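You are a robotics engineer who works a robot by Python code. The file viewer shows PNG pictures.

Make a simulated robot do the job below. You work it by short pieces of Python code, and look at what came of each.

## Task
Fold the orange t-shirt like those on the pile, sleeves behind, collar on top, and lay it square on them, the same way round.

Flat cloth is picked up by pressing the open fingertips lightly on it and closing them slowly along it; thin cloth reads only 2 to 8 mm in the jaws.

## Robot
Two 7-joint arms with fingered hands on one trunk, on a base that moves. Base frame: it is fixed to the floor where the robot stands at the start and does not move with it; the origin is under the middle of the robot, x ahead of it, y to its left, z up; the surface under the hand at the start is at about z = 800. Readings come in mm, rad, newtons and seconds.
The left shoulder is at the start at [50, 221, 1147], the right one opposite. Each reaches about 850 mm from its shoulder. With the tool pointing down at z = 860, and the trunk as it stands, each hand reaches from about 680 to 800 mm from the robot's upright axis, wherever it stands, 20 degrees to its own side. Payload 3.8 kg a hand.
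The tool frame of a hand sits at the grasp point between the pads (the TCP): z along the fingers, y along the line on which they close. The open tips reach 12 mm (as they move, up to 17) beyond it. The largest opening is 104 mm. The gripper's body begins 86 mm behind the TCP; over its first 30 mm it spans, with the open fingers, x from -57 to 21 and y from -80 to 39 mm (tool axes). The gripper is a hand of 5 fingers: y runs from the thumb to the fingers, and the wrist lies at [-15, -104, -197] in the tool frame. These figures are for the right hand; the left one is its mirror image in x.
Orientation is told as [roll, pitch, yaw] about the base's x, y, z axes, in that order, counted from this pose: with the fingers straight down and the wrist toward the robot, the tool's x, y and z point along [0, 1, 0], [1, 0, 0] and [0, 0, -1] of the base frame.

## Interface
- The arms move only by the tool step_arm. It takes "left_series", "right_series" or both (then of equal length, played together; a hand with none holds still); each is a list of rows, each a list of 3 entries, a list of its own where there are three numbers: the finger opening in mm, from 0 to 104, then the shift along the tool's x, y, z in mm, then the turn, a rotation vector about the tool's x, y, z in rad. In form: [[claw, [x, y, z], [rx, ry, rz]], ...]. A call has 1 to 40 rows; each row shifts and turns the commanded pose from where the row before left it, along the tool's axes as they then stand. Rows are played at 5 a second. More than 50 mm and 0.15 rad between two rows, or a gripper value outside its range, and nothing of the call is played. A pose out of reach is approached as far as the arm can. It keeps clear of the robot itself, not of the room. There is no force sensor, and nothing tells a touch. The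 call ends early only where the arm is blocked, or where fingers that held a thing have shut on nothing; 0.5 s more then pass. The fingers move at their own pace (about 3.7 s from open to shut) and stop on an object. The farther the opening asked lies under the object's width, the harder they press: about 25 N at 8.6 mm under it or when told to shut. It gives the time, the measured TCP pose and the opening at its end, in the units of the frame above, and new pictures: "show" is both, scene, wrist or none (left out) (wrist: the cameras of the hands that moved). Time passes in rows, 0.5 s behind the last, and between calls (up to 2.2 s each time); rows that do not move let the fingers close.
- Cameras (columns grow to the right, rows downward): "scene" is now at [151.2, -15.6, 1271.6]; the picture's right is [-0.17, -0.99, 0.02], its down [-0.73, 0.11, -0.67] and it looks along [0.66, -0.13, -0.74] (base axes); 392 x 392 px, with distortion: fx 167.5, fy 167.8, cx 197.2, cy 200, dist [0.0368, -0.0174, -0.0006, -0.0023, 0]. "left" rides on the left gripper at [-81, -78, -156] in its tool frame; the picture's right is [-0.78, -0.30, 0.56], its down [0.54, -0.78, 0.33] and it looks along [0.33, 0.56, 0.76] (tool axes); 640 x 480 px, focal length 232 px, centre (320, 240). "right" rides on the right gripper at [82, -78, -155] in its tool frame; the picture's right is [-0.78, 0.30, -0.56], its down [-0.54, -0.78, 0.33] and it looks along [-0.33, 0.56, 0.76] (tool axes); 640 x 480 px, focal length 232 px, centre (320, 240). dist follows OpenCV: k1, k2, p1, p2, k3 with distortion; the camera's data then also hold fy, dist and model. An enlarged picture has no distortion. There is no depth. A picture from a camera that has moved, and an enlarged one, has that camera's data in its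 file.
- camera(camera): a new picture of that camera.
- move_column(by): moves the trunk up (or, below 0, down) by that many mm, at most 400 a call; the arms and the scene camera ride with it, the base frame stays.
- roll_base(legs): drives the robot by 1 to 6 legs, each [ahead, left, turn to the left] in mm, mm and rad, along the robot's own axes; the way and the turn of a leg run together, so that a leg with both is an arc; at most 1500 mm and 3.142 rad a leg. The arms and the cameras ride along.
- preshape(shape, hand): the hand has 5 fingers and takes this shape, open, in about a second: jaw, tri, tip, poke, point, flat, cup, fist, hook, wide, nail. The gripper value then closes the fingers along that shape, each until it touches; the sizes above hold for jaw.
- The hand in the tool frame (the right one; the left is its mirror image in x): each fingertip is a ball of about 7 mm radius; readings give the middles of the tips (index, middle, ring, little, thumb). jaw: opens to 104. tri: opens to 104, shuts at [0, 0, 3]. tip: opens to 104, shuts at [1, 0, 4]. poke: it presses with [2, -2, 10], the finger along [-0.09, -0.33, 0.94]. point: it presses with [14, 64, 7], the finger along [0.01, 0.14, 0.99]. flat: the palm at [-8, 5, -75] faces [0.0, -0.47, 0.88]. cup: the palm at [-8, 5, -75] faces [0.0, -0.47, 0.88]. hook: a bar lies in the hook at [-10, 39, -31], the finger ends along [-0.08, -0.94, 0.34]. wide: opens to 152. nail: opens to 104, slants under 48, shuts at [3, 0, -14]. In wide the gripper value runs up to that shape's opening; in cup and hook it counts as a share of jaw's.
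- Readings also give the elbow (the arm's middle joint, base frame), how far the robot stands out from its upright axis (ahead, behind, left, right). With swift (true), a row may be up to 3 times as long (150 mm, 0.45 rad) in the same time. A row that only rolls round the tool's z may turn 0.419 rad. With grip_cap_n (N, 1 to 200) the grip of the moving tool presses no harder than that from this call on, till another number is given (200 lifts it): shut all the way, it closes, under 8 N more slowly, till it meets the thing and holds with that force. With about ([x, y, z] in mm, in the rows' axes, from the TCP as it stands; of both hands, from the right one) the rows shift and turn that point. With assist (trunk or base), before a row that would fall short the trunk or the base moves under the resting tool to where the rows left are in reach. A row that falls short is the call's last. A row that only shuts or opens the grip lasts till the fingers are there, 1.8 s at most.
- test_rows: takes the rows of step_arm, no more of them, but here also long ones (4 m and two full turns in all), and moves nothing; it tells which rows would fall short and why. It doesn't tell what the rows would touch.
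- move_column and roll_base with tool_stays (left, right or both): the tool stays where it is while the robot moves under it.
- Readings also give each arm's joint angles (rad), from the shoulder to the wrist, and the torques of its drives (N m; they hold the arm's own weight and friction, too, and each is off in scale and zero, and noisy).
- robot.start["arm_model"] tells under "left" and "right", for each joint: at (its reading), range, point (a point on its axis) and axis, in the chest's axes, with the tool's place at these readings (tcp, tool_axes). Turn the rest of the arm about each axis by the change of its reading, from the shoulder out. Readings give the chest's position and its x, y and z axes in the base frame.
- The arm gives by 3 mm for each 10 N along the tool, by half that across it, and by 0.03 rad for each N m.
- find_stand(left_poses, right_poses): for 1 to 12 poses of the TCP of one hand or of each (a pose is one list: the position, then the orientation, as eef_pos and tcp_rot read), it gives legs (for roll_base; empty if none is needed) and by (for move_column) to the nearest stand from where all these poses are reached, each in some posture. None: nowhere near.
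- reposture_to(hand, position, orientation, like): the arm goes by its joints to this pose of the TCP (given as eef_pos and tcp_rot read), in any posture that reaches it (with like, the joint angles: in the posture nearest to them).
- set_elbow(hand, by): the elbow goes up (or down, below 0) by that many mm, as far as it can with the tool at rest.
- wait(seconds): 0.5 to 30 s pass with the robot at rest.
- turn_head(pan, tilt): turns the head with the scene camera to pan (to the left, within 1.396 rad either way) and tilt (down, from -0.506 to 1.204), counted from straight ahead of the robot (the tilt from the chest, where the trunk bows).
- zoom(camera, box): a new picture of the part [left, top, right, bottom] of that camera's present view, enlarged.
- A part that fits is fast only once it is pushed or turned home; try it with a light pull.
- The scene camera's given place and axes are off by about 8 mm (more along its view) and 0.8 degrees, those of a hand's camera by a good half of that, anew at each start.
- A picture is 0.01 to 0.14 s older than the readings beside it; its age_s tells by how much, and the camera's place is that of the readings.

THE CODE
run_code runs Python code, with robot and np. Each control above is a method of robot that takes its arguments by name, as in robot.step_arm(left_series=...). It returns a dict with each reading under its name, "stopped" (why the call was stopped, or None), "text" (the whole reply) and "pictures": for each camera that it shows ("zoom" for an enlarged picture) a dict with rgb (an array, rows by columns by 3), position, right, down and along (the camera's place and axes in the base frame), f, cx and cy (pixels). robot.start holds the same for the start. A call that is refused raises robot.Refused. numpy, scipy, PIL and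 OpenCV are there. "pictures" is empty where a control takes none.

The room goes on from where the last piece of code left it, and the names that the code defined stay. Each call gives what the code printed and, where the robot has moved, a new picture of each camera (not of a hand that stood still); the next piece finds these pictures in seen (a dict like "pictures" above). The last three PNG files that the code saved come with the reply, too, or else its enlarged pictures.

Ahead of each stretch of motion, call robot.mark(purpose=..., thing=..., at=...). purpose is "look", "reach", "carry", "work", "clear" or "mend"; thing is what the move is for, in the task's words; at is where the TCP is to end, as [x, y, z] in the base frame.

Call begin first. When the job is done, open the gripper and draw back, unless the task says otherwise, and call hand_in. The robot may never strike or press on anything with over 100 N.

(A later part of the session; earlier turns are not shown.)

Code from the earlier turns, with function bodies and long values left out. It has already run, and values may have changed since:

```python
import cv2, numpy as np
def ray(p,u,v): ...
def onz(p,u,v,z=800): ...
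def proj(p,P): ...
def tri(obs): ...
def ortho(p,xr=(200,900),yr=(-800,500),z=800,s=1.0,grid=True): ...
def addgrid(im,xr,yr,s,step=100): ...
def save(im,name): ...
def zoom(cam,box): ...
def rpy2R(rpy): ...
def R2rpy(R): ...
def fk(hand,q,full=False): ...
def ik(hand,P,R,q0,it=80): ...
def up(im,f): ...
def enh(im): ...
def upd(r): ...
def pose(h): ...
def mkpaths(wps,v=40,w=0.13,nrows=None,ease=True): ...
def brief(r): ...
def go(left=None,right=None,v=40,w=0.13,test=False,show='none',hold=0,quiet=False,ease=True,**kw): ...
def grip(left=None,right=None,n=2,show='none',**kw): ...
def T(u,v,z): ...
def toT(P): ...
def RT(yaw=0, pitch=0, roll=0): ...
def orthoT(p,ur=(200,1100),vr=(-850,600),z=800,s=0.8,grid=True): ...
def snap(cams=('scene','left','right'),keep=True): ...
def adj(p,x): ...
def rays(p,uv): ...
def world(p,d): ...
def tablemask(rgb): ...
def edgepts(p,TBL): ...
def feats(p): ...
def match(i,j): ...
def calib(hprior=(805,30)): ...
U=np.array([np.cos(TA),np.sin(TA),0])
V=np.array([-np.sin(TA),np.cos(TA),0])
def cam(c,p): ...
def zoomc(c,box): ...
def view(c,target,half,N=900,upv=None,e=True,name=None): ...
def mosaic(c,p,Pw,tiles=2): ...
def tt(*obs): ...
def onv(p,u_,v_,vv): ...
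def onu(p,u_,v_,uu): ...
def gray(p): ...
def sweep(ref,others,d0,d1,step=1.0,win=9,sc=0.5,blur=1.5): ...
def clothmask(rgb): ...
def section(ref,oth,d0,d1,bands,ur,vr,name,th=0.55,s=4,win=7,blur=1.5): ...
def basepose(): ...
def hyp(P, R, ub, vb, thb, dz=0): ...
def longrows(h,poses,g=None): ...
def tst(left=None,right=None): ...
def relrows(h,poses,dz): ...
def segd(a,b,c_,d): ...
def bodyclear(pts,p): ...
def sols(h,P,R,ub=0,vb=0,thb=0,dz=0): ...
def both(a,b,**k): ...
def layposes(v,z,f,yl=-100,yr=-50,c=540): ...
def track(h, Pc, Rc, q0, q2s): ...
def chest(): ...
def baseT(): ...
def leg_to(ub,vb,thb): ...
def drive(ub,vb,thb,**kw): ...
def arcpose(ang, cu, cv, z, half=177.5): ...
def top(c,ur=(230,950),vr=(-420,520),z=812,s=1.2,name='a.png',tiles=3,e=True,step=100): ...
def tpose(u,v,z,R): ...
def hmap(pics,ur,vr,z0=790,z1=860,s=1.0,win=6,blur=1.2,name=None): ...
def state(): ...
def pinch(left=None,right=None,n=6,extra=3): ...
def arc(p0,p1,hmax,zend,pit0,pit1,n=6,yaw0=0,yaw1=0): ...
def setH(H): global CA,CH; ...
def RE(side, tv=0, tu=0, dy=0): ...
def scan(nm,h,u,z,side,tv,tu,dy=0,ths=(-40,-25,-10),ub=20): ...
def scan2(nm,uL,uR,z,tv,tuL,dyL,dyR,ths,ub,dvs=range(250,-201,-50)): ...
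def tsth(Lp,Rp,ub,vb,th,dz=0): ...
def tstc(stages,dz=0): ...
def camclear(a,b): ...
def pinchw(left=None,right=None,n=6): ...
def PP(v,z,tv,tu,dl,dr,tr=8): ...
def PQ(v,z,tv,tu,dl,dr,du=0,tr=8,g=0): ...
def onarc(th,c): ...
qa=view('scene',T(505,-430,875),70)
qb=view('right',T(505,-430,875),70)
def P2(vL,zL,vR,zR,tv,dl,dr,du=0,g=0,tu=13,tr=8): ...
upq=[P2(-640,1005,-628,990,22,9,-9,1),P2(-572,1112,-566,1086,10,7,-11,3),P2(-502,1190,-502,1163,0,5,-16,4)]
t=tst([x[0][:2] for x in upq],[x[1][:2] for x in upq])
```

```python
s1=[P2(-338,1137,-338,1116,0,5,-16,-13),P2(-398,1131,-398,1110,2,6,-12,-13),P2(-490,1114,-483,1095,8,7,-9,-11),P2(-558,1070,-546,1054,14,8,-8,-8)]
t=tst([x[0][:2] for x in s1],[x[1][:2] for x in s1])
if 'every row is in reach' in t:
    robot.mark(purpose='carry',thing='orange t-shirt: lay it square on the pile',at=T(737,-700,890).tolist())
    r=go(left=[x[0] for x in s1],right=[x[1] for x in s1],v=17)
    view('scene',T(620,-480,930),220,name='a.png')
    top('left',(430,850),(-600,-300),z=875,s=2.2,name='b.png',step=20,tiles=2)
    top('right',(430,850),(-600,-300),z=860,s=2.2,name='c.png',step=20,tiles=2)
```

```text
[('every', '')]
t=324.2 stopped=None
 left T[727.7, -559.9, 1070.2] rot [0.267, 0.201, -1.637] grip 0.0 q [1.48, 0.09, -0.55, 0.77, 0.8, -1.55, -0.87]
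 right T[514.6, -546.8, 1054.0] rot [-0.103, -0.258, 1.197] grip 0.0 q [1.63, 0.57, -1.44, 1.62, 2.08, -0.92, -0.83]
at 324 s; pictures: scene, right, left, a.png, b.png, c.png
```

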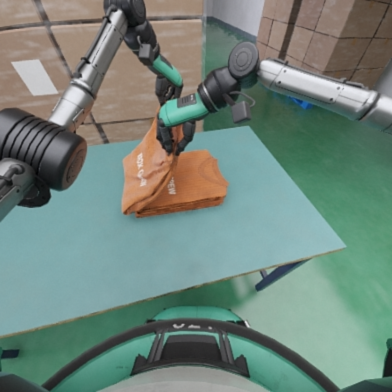

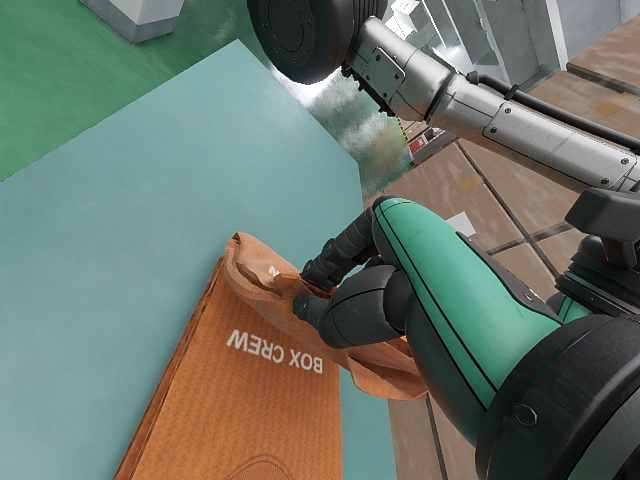

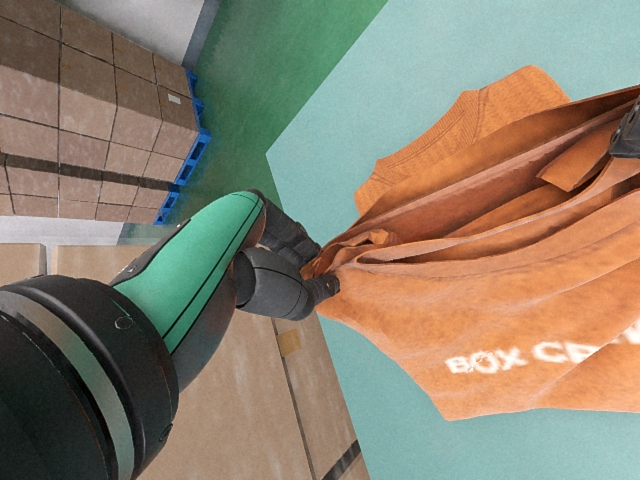

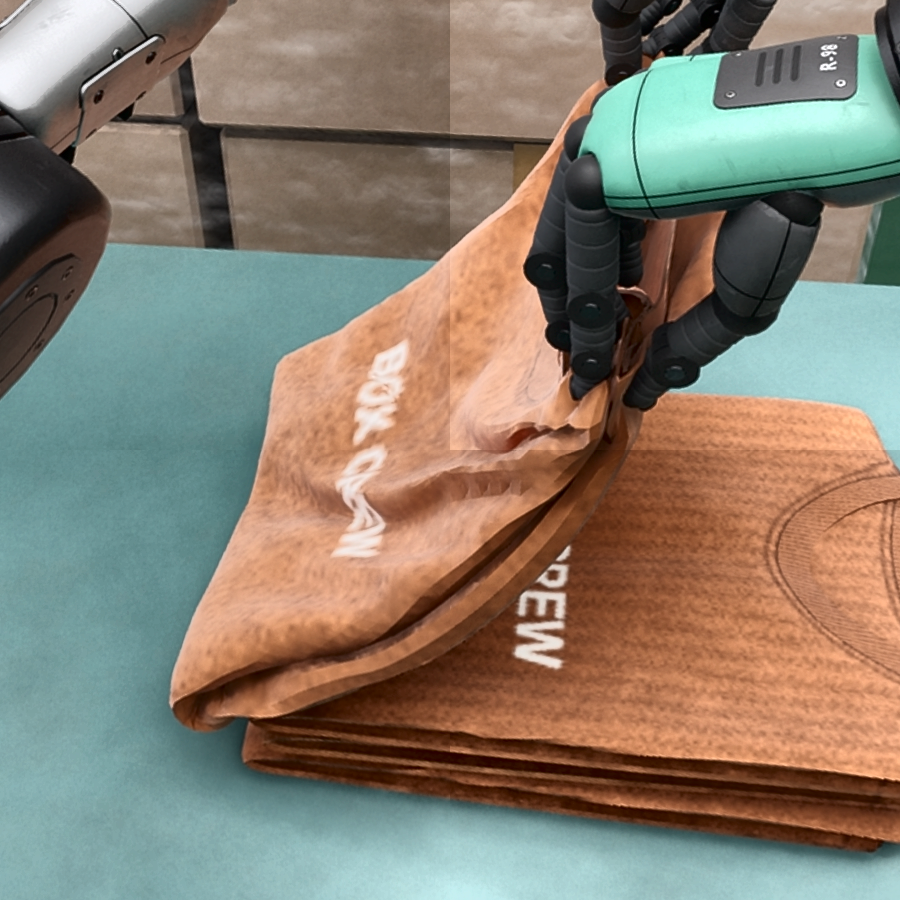

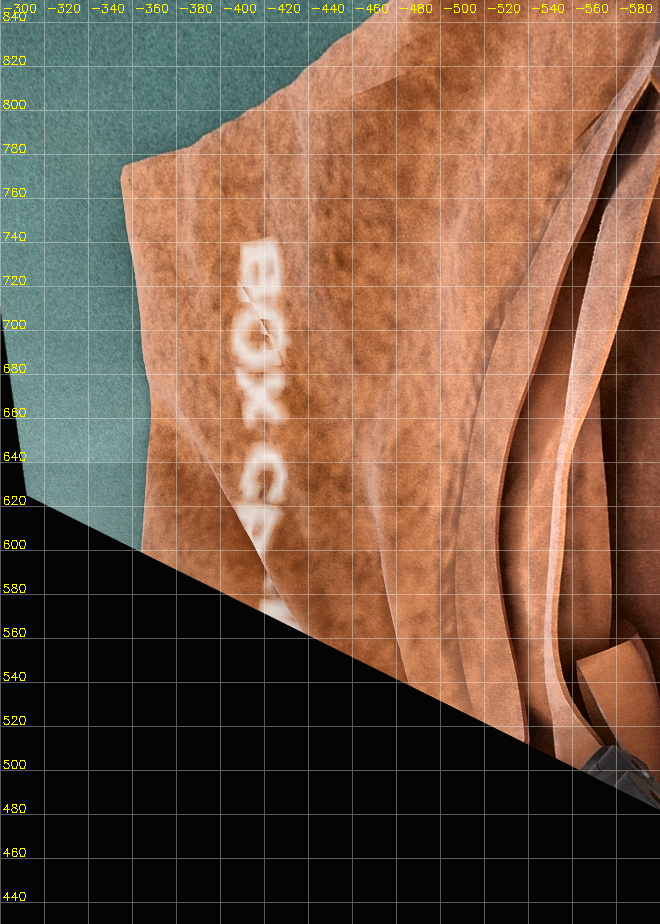

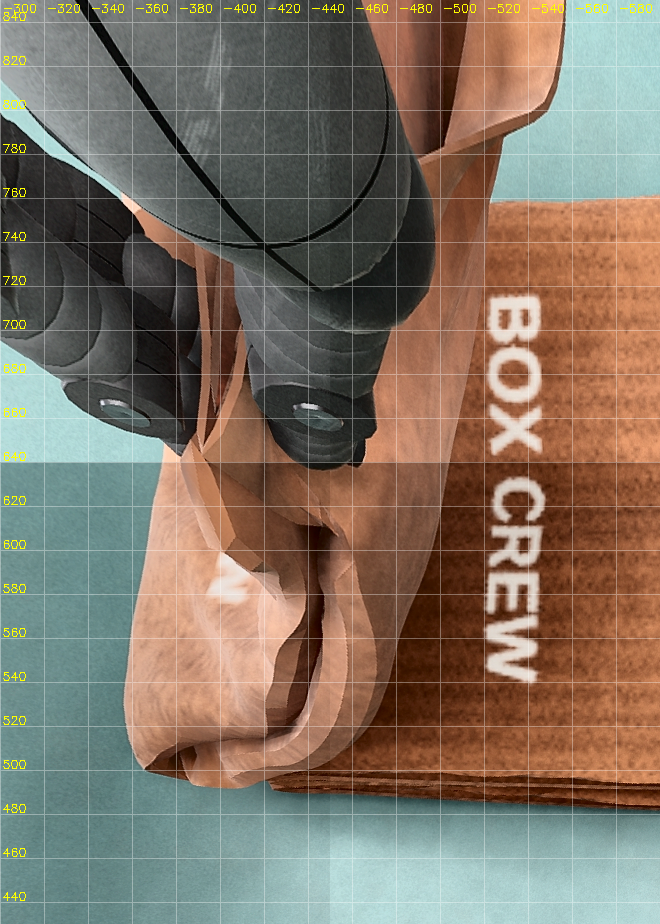

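```python
r=drive(38,-658,-14,tool_stays='both')
s2=[P2(-588,1005,-570,995,20,9,-9,-5),P2(-628,945,-607,940,27,10,-10,-2),P2(-655,908,-633,906,31,10,-10,0)]
fin=P2(-702,890,-680,890,33,10,-10,1)
print(camclear(fin[0][:2],fin[1][:2]))
t=tst([x[0][:2] for x in s2+[fin]],[x[1][:2] for x in s2+[fin]])
if not r['stopped']:
    r=go(left=[x[0] for x in s2],right=[x[1] for x in s2],v=15); state()
    view('scene',T(620,-540,890),220,name='a.png')
    top('scene',(430,850),(-800,-300),z=875,s=2.2,name='b.png',step=20,tiles=2)
    top('left',(430,850),(-800,-300),z=880,s=2.2,name='c.png',step=20,tiles=2)
```

```text
t=328.4 stopped=None
 left T[728.8, -555.4, 1070.2] rot [0.267, 0.201, -1.637] grip 0.0 q [1.3, 0.43, -0.41, 1.1, 0.91, -1.72, -1.0]
 right T[515.2, -543.9, 1053.8] rot [-0.11, -0.26, 1.201] grip 0.0 q [1.7, 0.14, -1.53, 1.44, 1.94, -0.76, -0.57]
base [37.5, -654.4, -13.6] [700.0, 380.0, 400.0, 340.0]
(43, array([ -98.,   41., -136.]))
   [('every', '')]
t=332.2 stopped=None
 left T[735.4, -655.4, 908.4] rot [0.353, 0.475, -1.51] grip 0.0 q [1.24, 0.14, -0.7, 0.78, 0.58, -1.42, -0.84]
 right T[523.3, -633.2, 905.9] rot [-0.056, -0.558, 1.187] grip 0.0 q [1.13, 0.39, -1.33, 1.4, 2.16, -0.72, -1.28]
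left [ 735.4 -655.4  908.4] [0.353, 0.475, -1.51] tips [[-3.3, 9.8, 4.9], [11.5, 4.6, 3.5], [26.9, 0.0, 0.3], [42.7, 1.9, -12.3], [-4.1, -6.6, 3.0]] tq [19.84, -1.46, 3.36, 5.34, -0.06, 0.56, 0.08]
right [ 523.3 -633.2  905.9] [-0.056, -0.558, 1.187] tips [[5.8, 1.9, 4.5], [-12.4, 4.0, 6.3], [-26.9, 0.0, 0.9], [-42.6, 1.8, -11.7], [0.3, -14.3, 3.1]] tq [17.16, -1.16, 6.91, 3.91, 0.66, 0.43, -0.01]
at 332 s; pictures: scene, right, left, a.png, b.png, c.png
```

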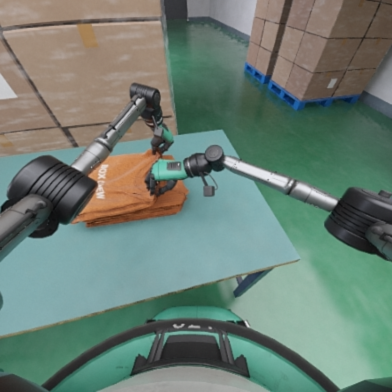

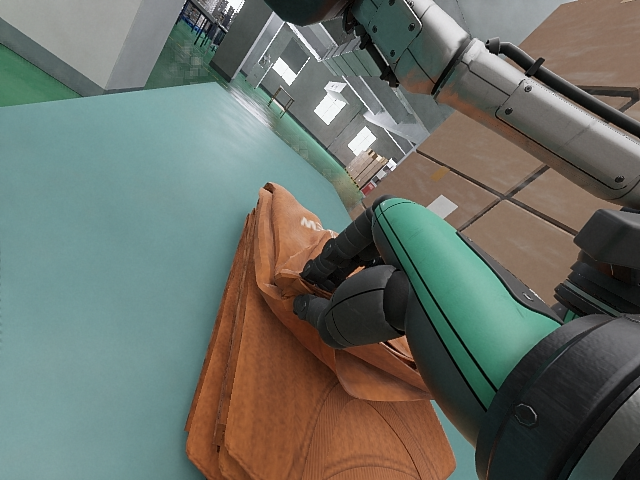

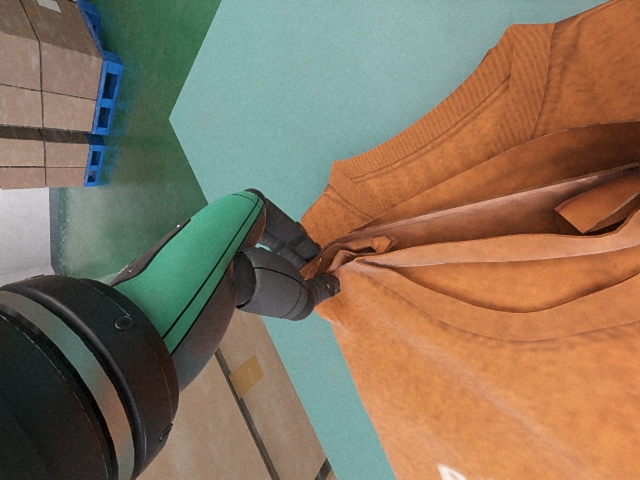

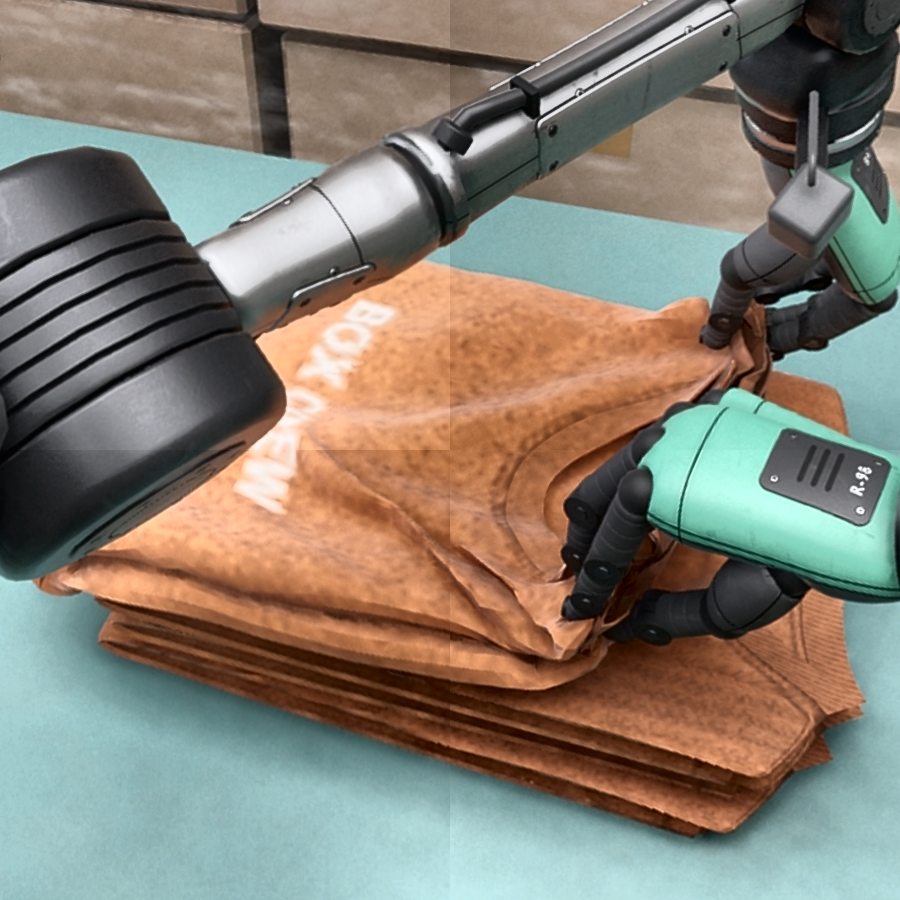

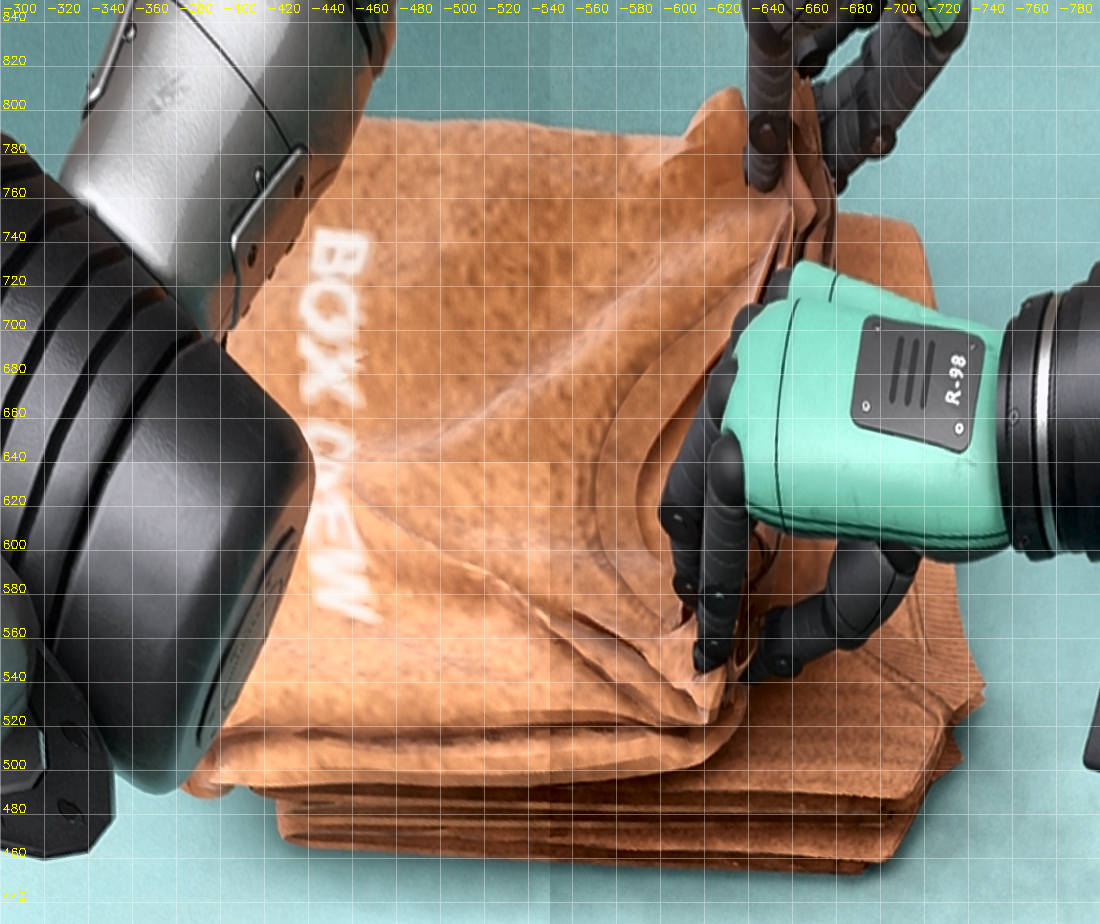

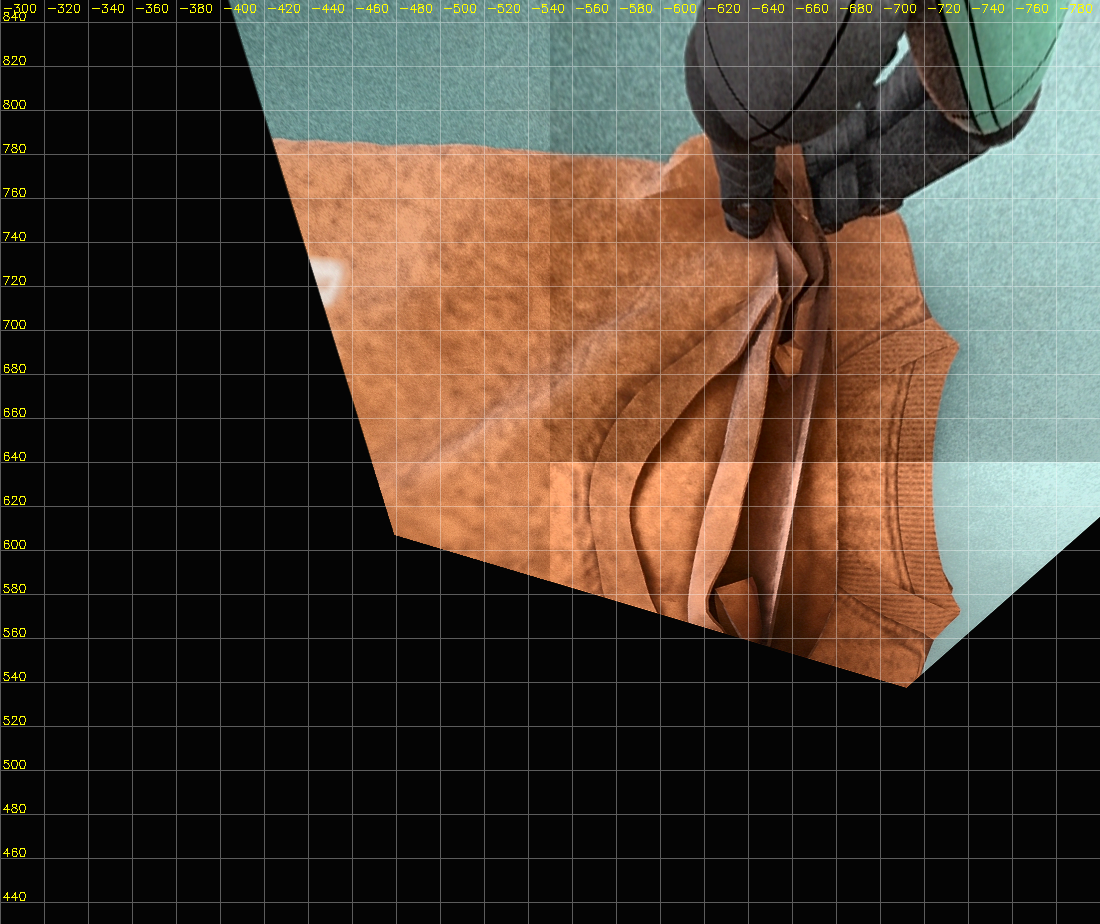

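```python
s3=[P2(-698,902,-677,900,32,10,-10,-5)]
r=go(left=[x[0] for x in s3],right=[x[1] for x in s3],v=9); state()
view('scene',T(620,-540,890),220,name='a.png')
top('scene',(430,850),(-800,-300),z=875,s=2.2,name='b.png',step=20,tiles=2)
view('right',T(560,-560,880),170,name='c.png');
```

```text
t=333.9 stopped=None
 left T[731.0, -698.7, 900.9] rot [0.356, 0.485, -1.501] grip 0.0 q [1.32, 0.0, -0.72, 0.57, 0.55, -1.35, -0.82]
 right T[517.5, -677.0, 900.4] rot [-0.058, -0.567, 1.196] grip 0.0 q [1.08, 0.48, -1.26, 1.43, 2.19, -0.8, -1.35]
left [ 731.  -698.7  900.9] [0.356, 0.485, -1.501] tips [[-3.3, 9.8, 4.9], [11.5, 4.6, 3.5], [26.9, 0.0, 0.3], [42.7, 1.9, -12.3], [-4.1, -6.6, 3.0]] tq [19.86, -1.63, 2.21, 6.06, -0.01, 0.61, -0.03]
right [ 517.5 -677.   900.4] [-0.058, -0.567, 1.196] tips [[6.2, 3.7, 3.6], [-12.4, 4.0, 6.3], [-26.9, 0.0, 0.9], [-42.6, 1.8, -11.7], [0.3, -14.3, 3.1]] tq [16.06, -0.71, 7.06, 3.54, 0.83, 0.18, -0.04]
at 334 s; pictures: scene, right, left, a.png, b.png, c.png
```

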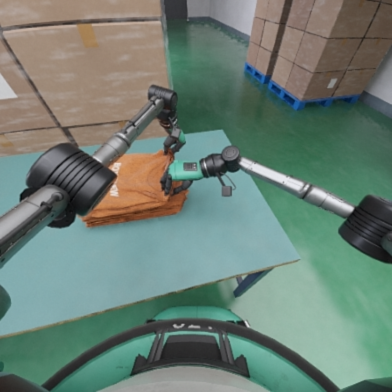

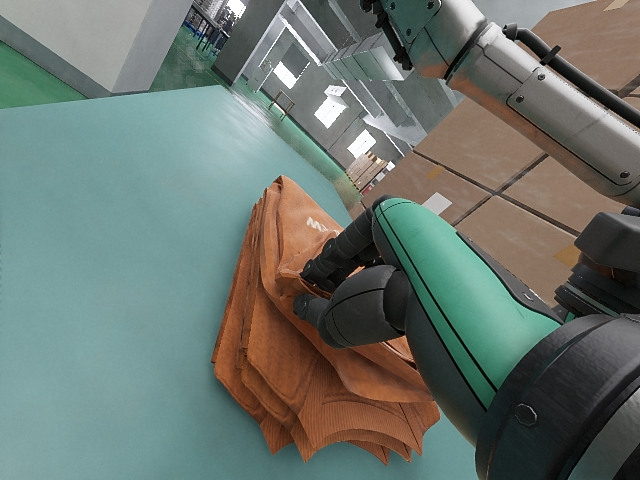

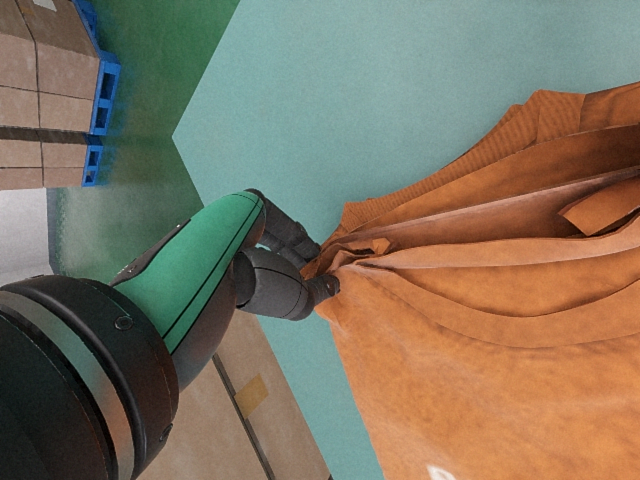

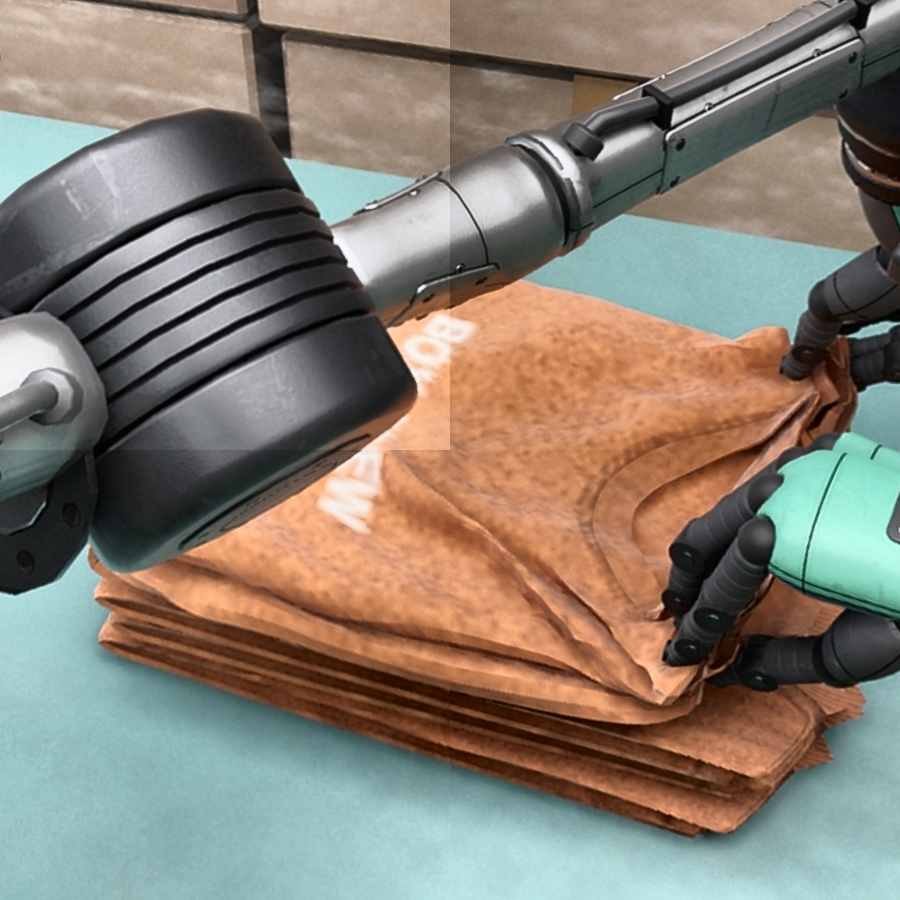

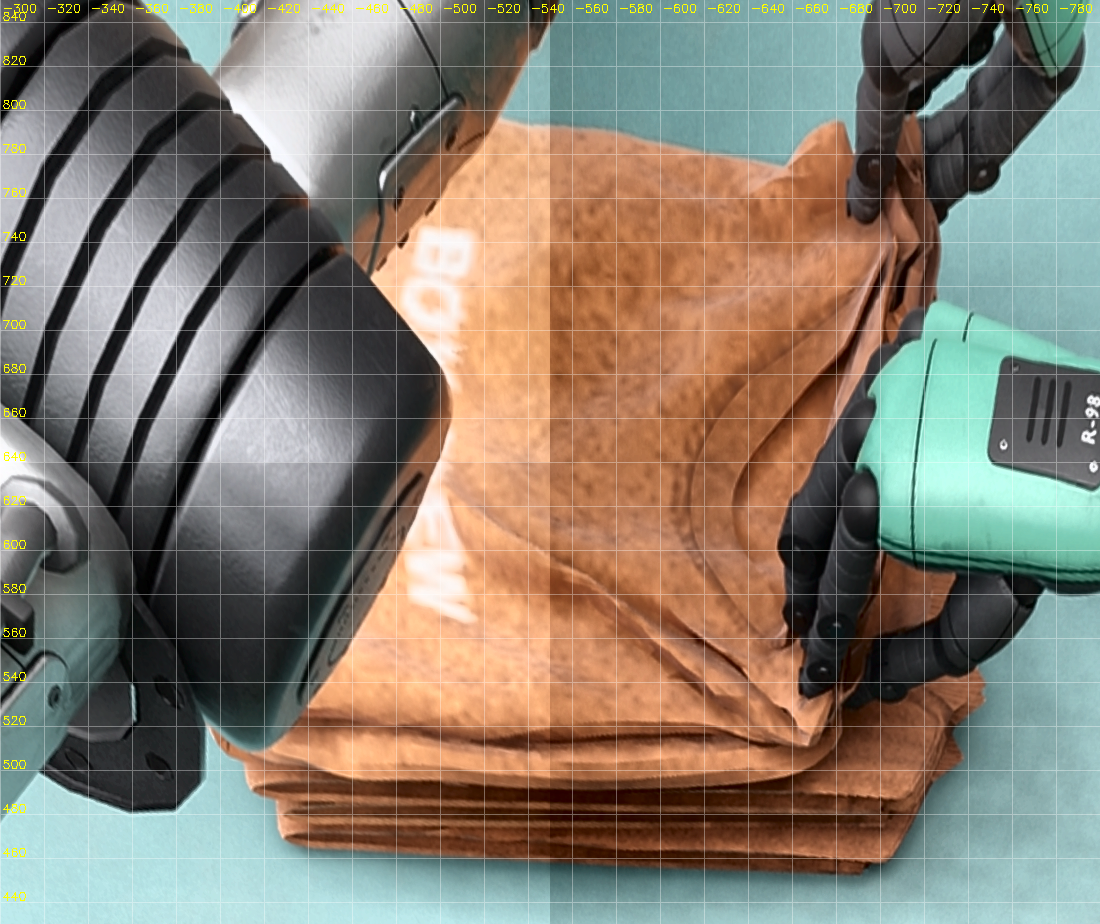

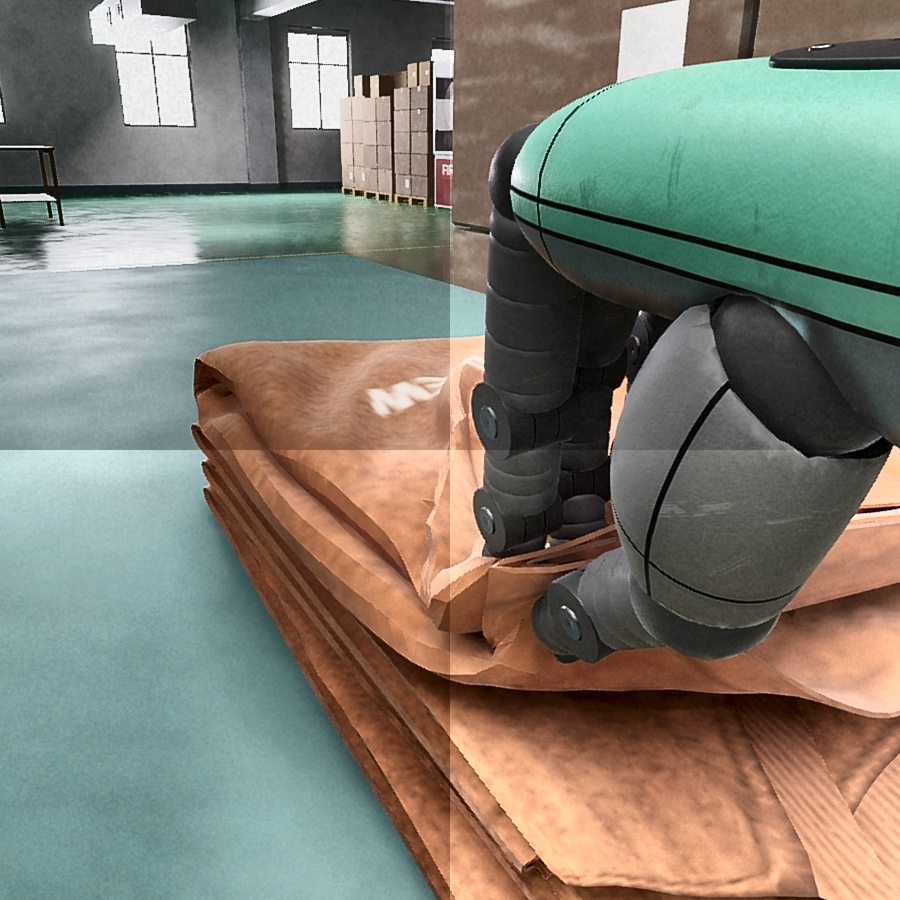

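```python
a=P2(-704,891,-683,890,32,10,-10,-4)
b=P2(-714,894,-694,893,30,10,-10,-4,g=30)
c=P2(-742,899,-728,896,20,13,-10,-6,g=30,tu=15,tr=9)
d=P2(-735,965,-740,960,12,13,-10,-14,g=36,tu=14,tr=9)
for x in(a,b,c,d): print(camclear(x[0][:2],x[1][:2]))
t=tst([x[0][:2] for x in(a,b,c,d)],[x[1][:2] for x in(a,b,c,d)])
```

```text
(43, array([ -98.,   43., -135.]))
(43, array([ -97.,   44., -134.]))
(32, array([ -91.,   47., -122.]))
(37, array([ -90.,   72., -118.]))
   [('every', '')]
at 334 s; pictures: scene
```

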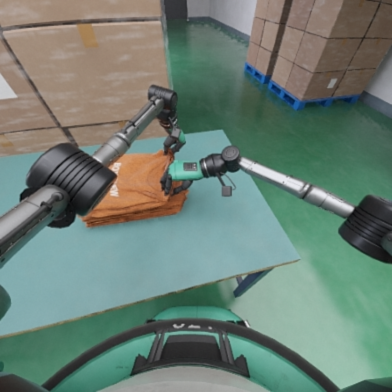

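```python
c=(c[0],(T(515,-730,896),RE(1,28,9,-10),30))
d=((T(722,-738,965),RE(-1,12,14,10),34),(T(495,-765,955),RE(1,24,9,-10),34))
for x in(c,d): print(camclear(x[0][:2],x[1][:2]))
t=tst([x[0][:2] for x in(a,b,c,d)],[x[1][:2] for x in(a,b,c,d)])
if 'every row is in reach' in t:
    r=go(left=[a[0]],right=[a[1]],v=7,quiet=True)
    robot.mark(purpose='clear',thing='orange t-shirt',at=d[0][0].tolist())
    r=go(left=[b[0]],right=[b[1]],v=3,hold=1,quiet=True)
    r=go(left=[c[0],d[0]],right=[c[1],d[1]],v=[10,20]); state()
    view('scene',T(620,-580,890),220,name='a.png')
    top('left',(430,850),(-800,-400),z=880,s=2.2,name='b.png',step=20,tiles=2)
    view('right',T(560,-640,880),170,name='c.png');
```

```text
(33, array([ -90.,   65., -115.]))
(73, array([-98., 123., -97.]))
   [('every', '')]
t=338.6 stopped=None
 left T[721.9, -738.1, 965.5] rot [0.282, 0.156, -1.606] grip 33.8 q [1.26, 0.16, -0.67, 0.93, 0.83, -1.34, -0.78]
 right T[494.7, -764.4, 955.8] rot [-0.093, -0.442, 1.19] grip 33.1 q [1.22, 0.76, -1.27, 1.67, 2.16, -0.87, -1.19]
left [ 721.9 -738.1  965.5] [0.282, 0.156, -1.606] tips [[-6.5, 24.5, 3.9], [10.9, 23.3, 4.0], [26.7, 24.2, -0.6], [41.3, 27.0, -11.8], [-0.2, -25.0, 3.7]] tq [19.89, -0.89, 4.2, 5.74, 0.14, 0.56, 0.07]
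right [ 494.7 -764.4  955.8] [-0.093, -0.442, 1.19] tips [[5.7, 23.9, 4.2], [-11.4, 23.6, 3.7], [-28.3, 24.6, -0.3], [-43.0, 26.4, -12.6], [0.3, -25.2, 3.0]] tq [15.03, 0.7, 7.28, 2.12, 0.82, 0.43, -0.03]
at 339 s; pictures: scene, right, left, a.png, b.png, c.png
```

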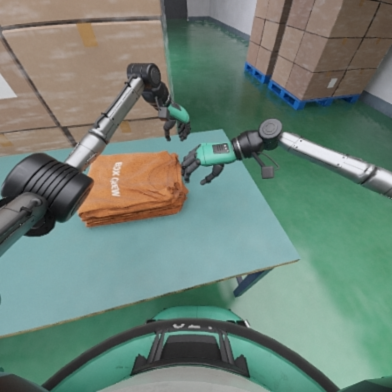

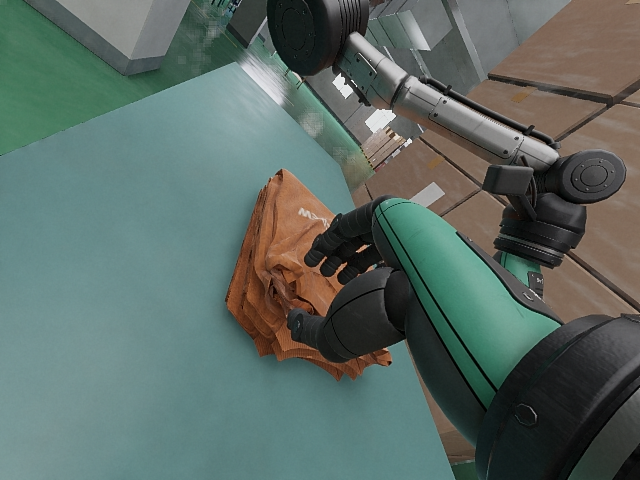

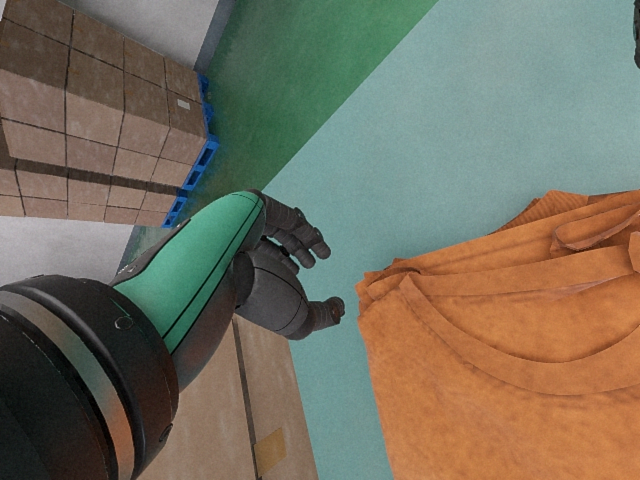

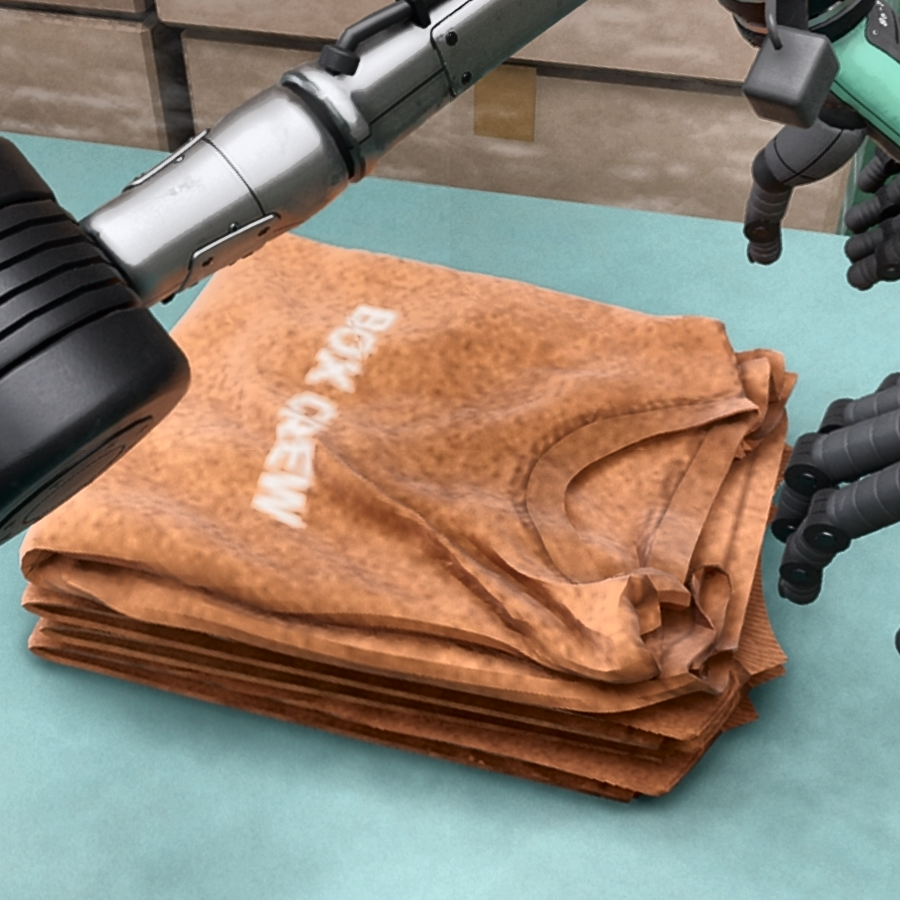

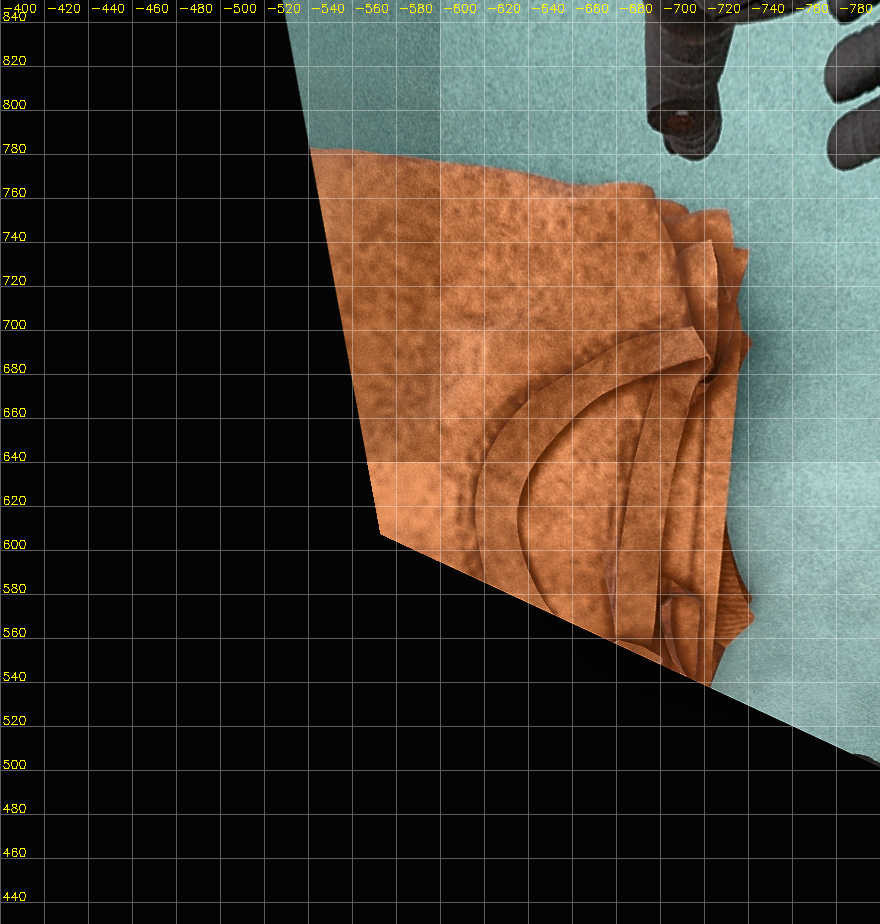

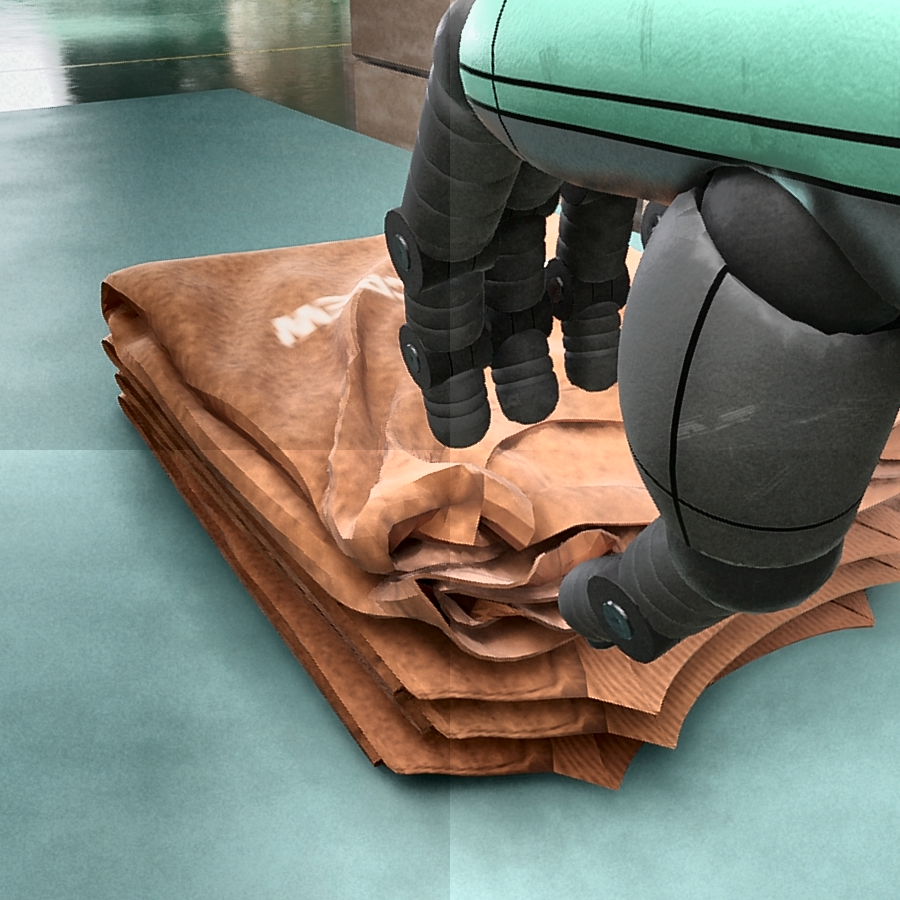

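```python
top('scene',(430,850),(-800,-340),z=880,s=2.3,name='a.png',step=20,tiles=2)
qs=view('scene',T(540,-690,885),75); qr=view('right',T(540,-690,885),75)
save(np.hstack([enh(qs['rgb']),enh(qr['rgb'])]),'b.png')
qs3=view('scene',T(735,-705,885),75); ql3=view('left',T(735,-705,885),75,upv=U)
save(np.hstack([enh(qs3['rgb']),enh(ql3['rgb'])]),'c.png')
```

```text
at 339 s; pictures: a.png, b.png, c.png
```

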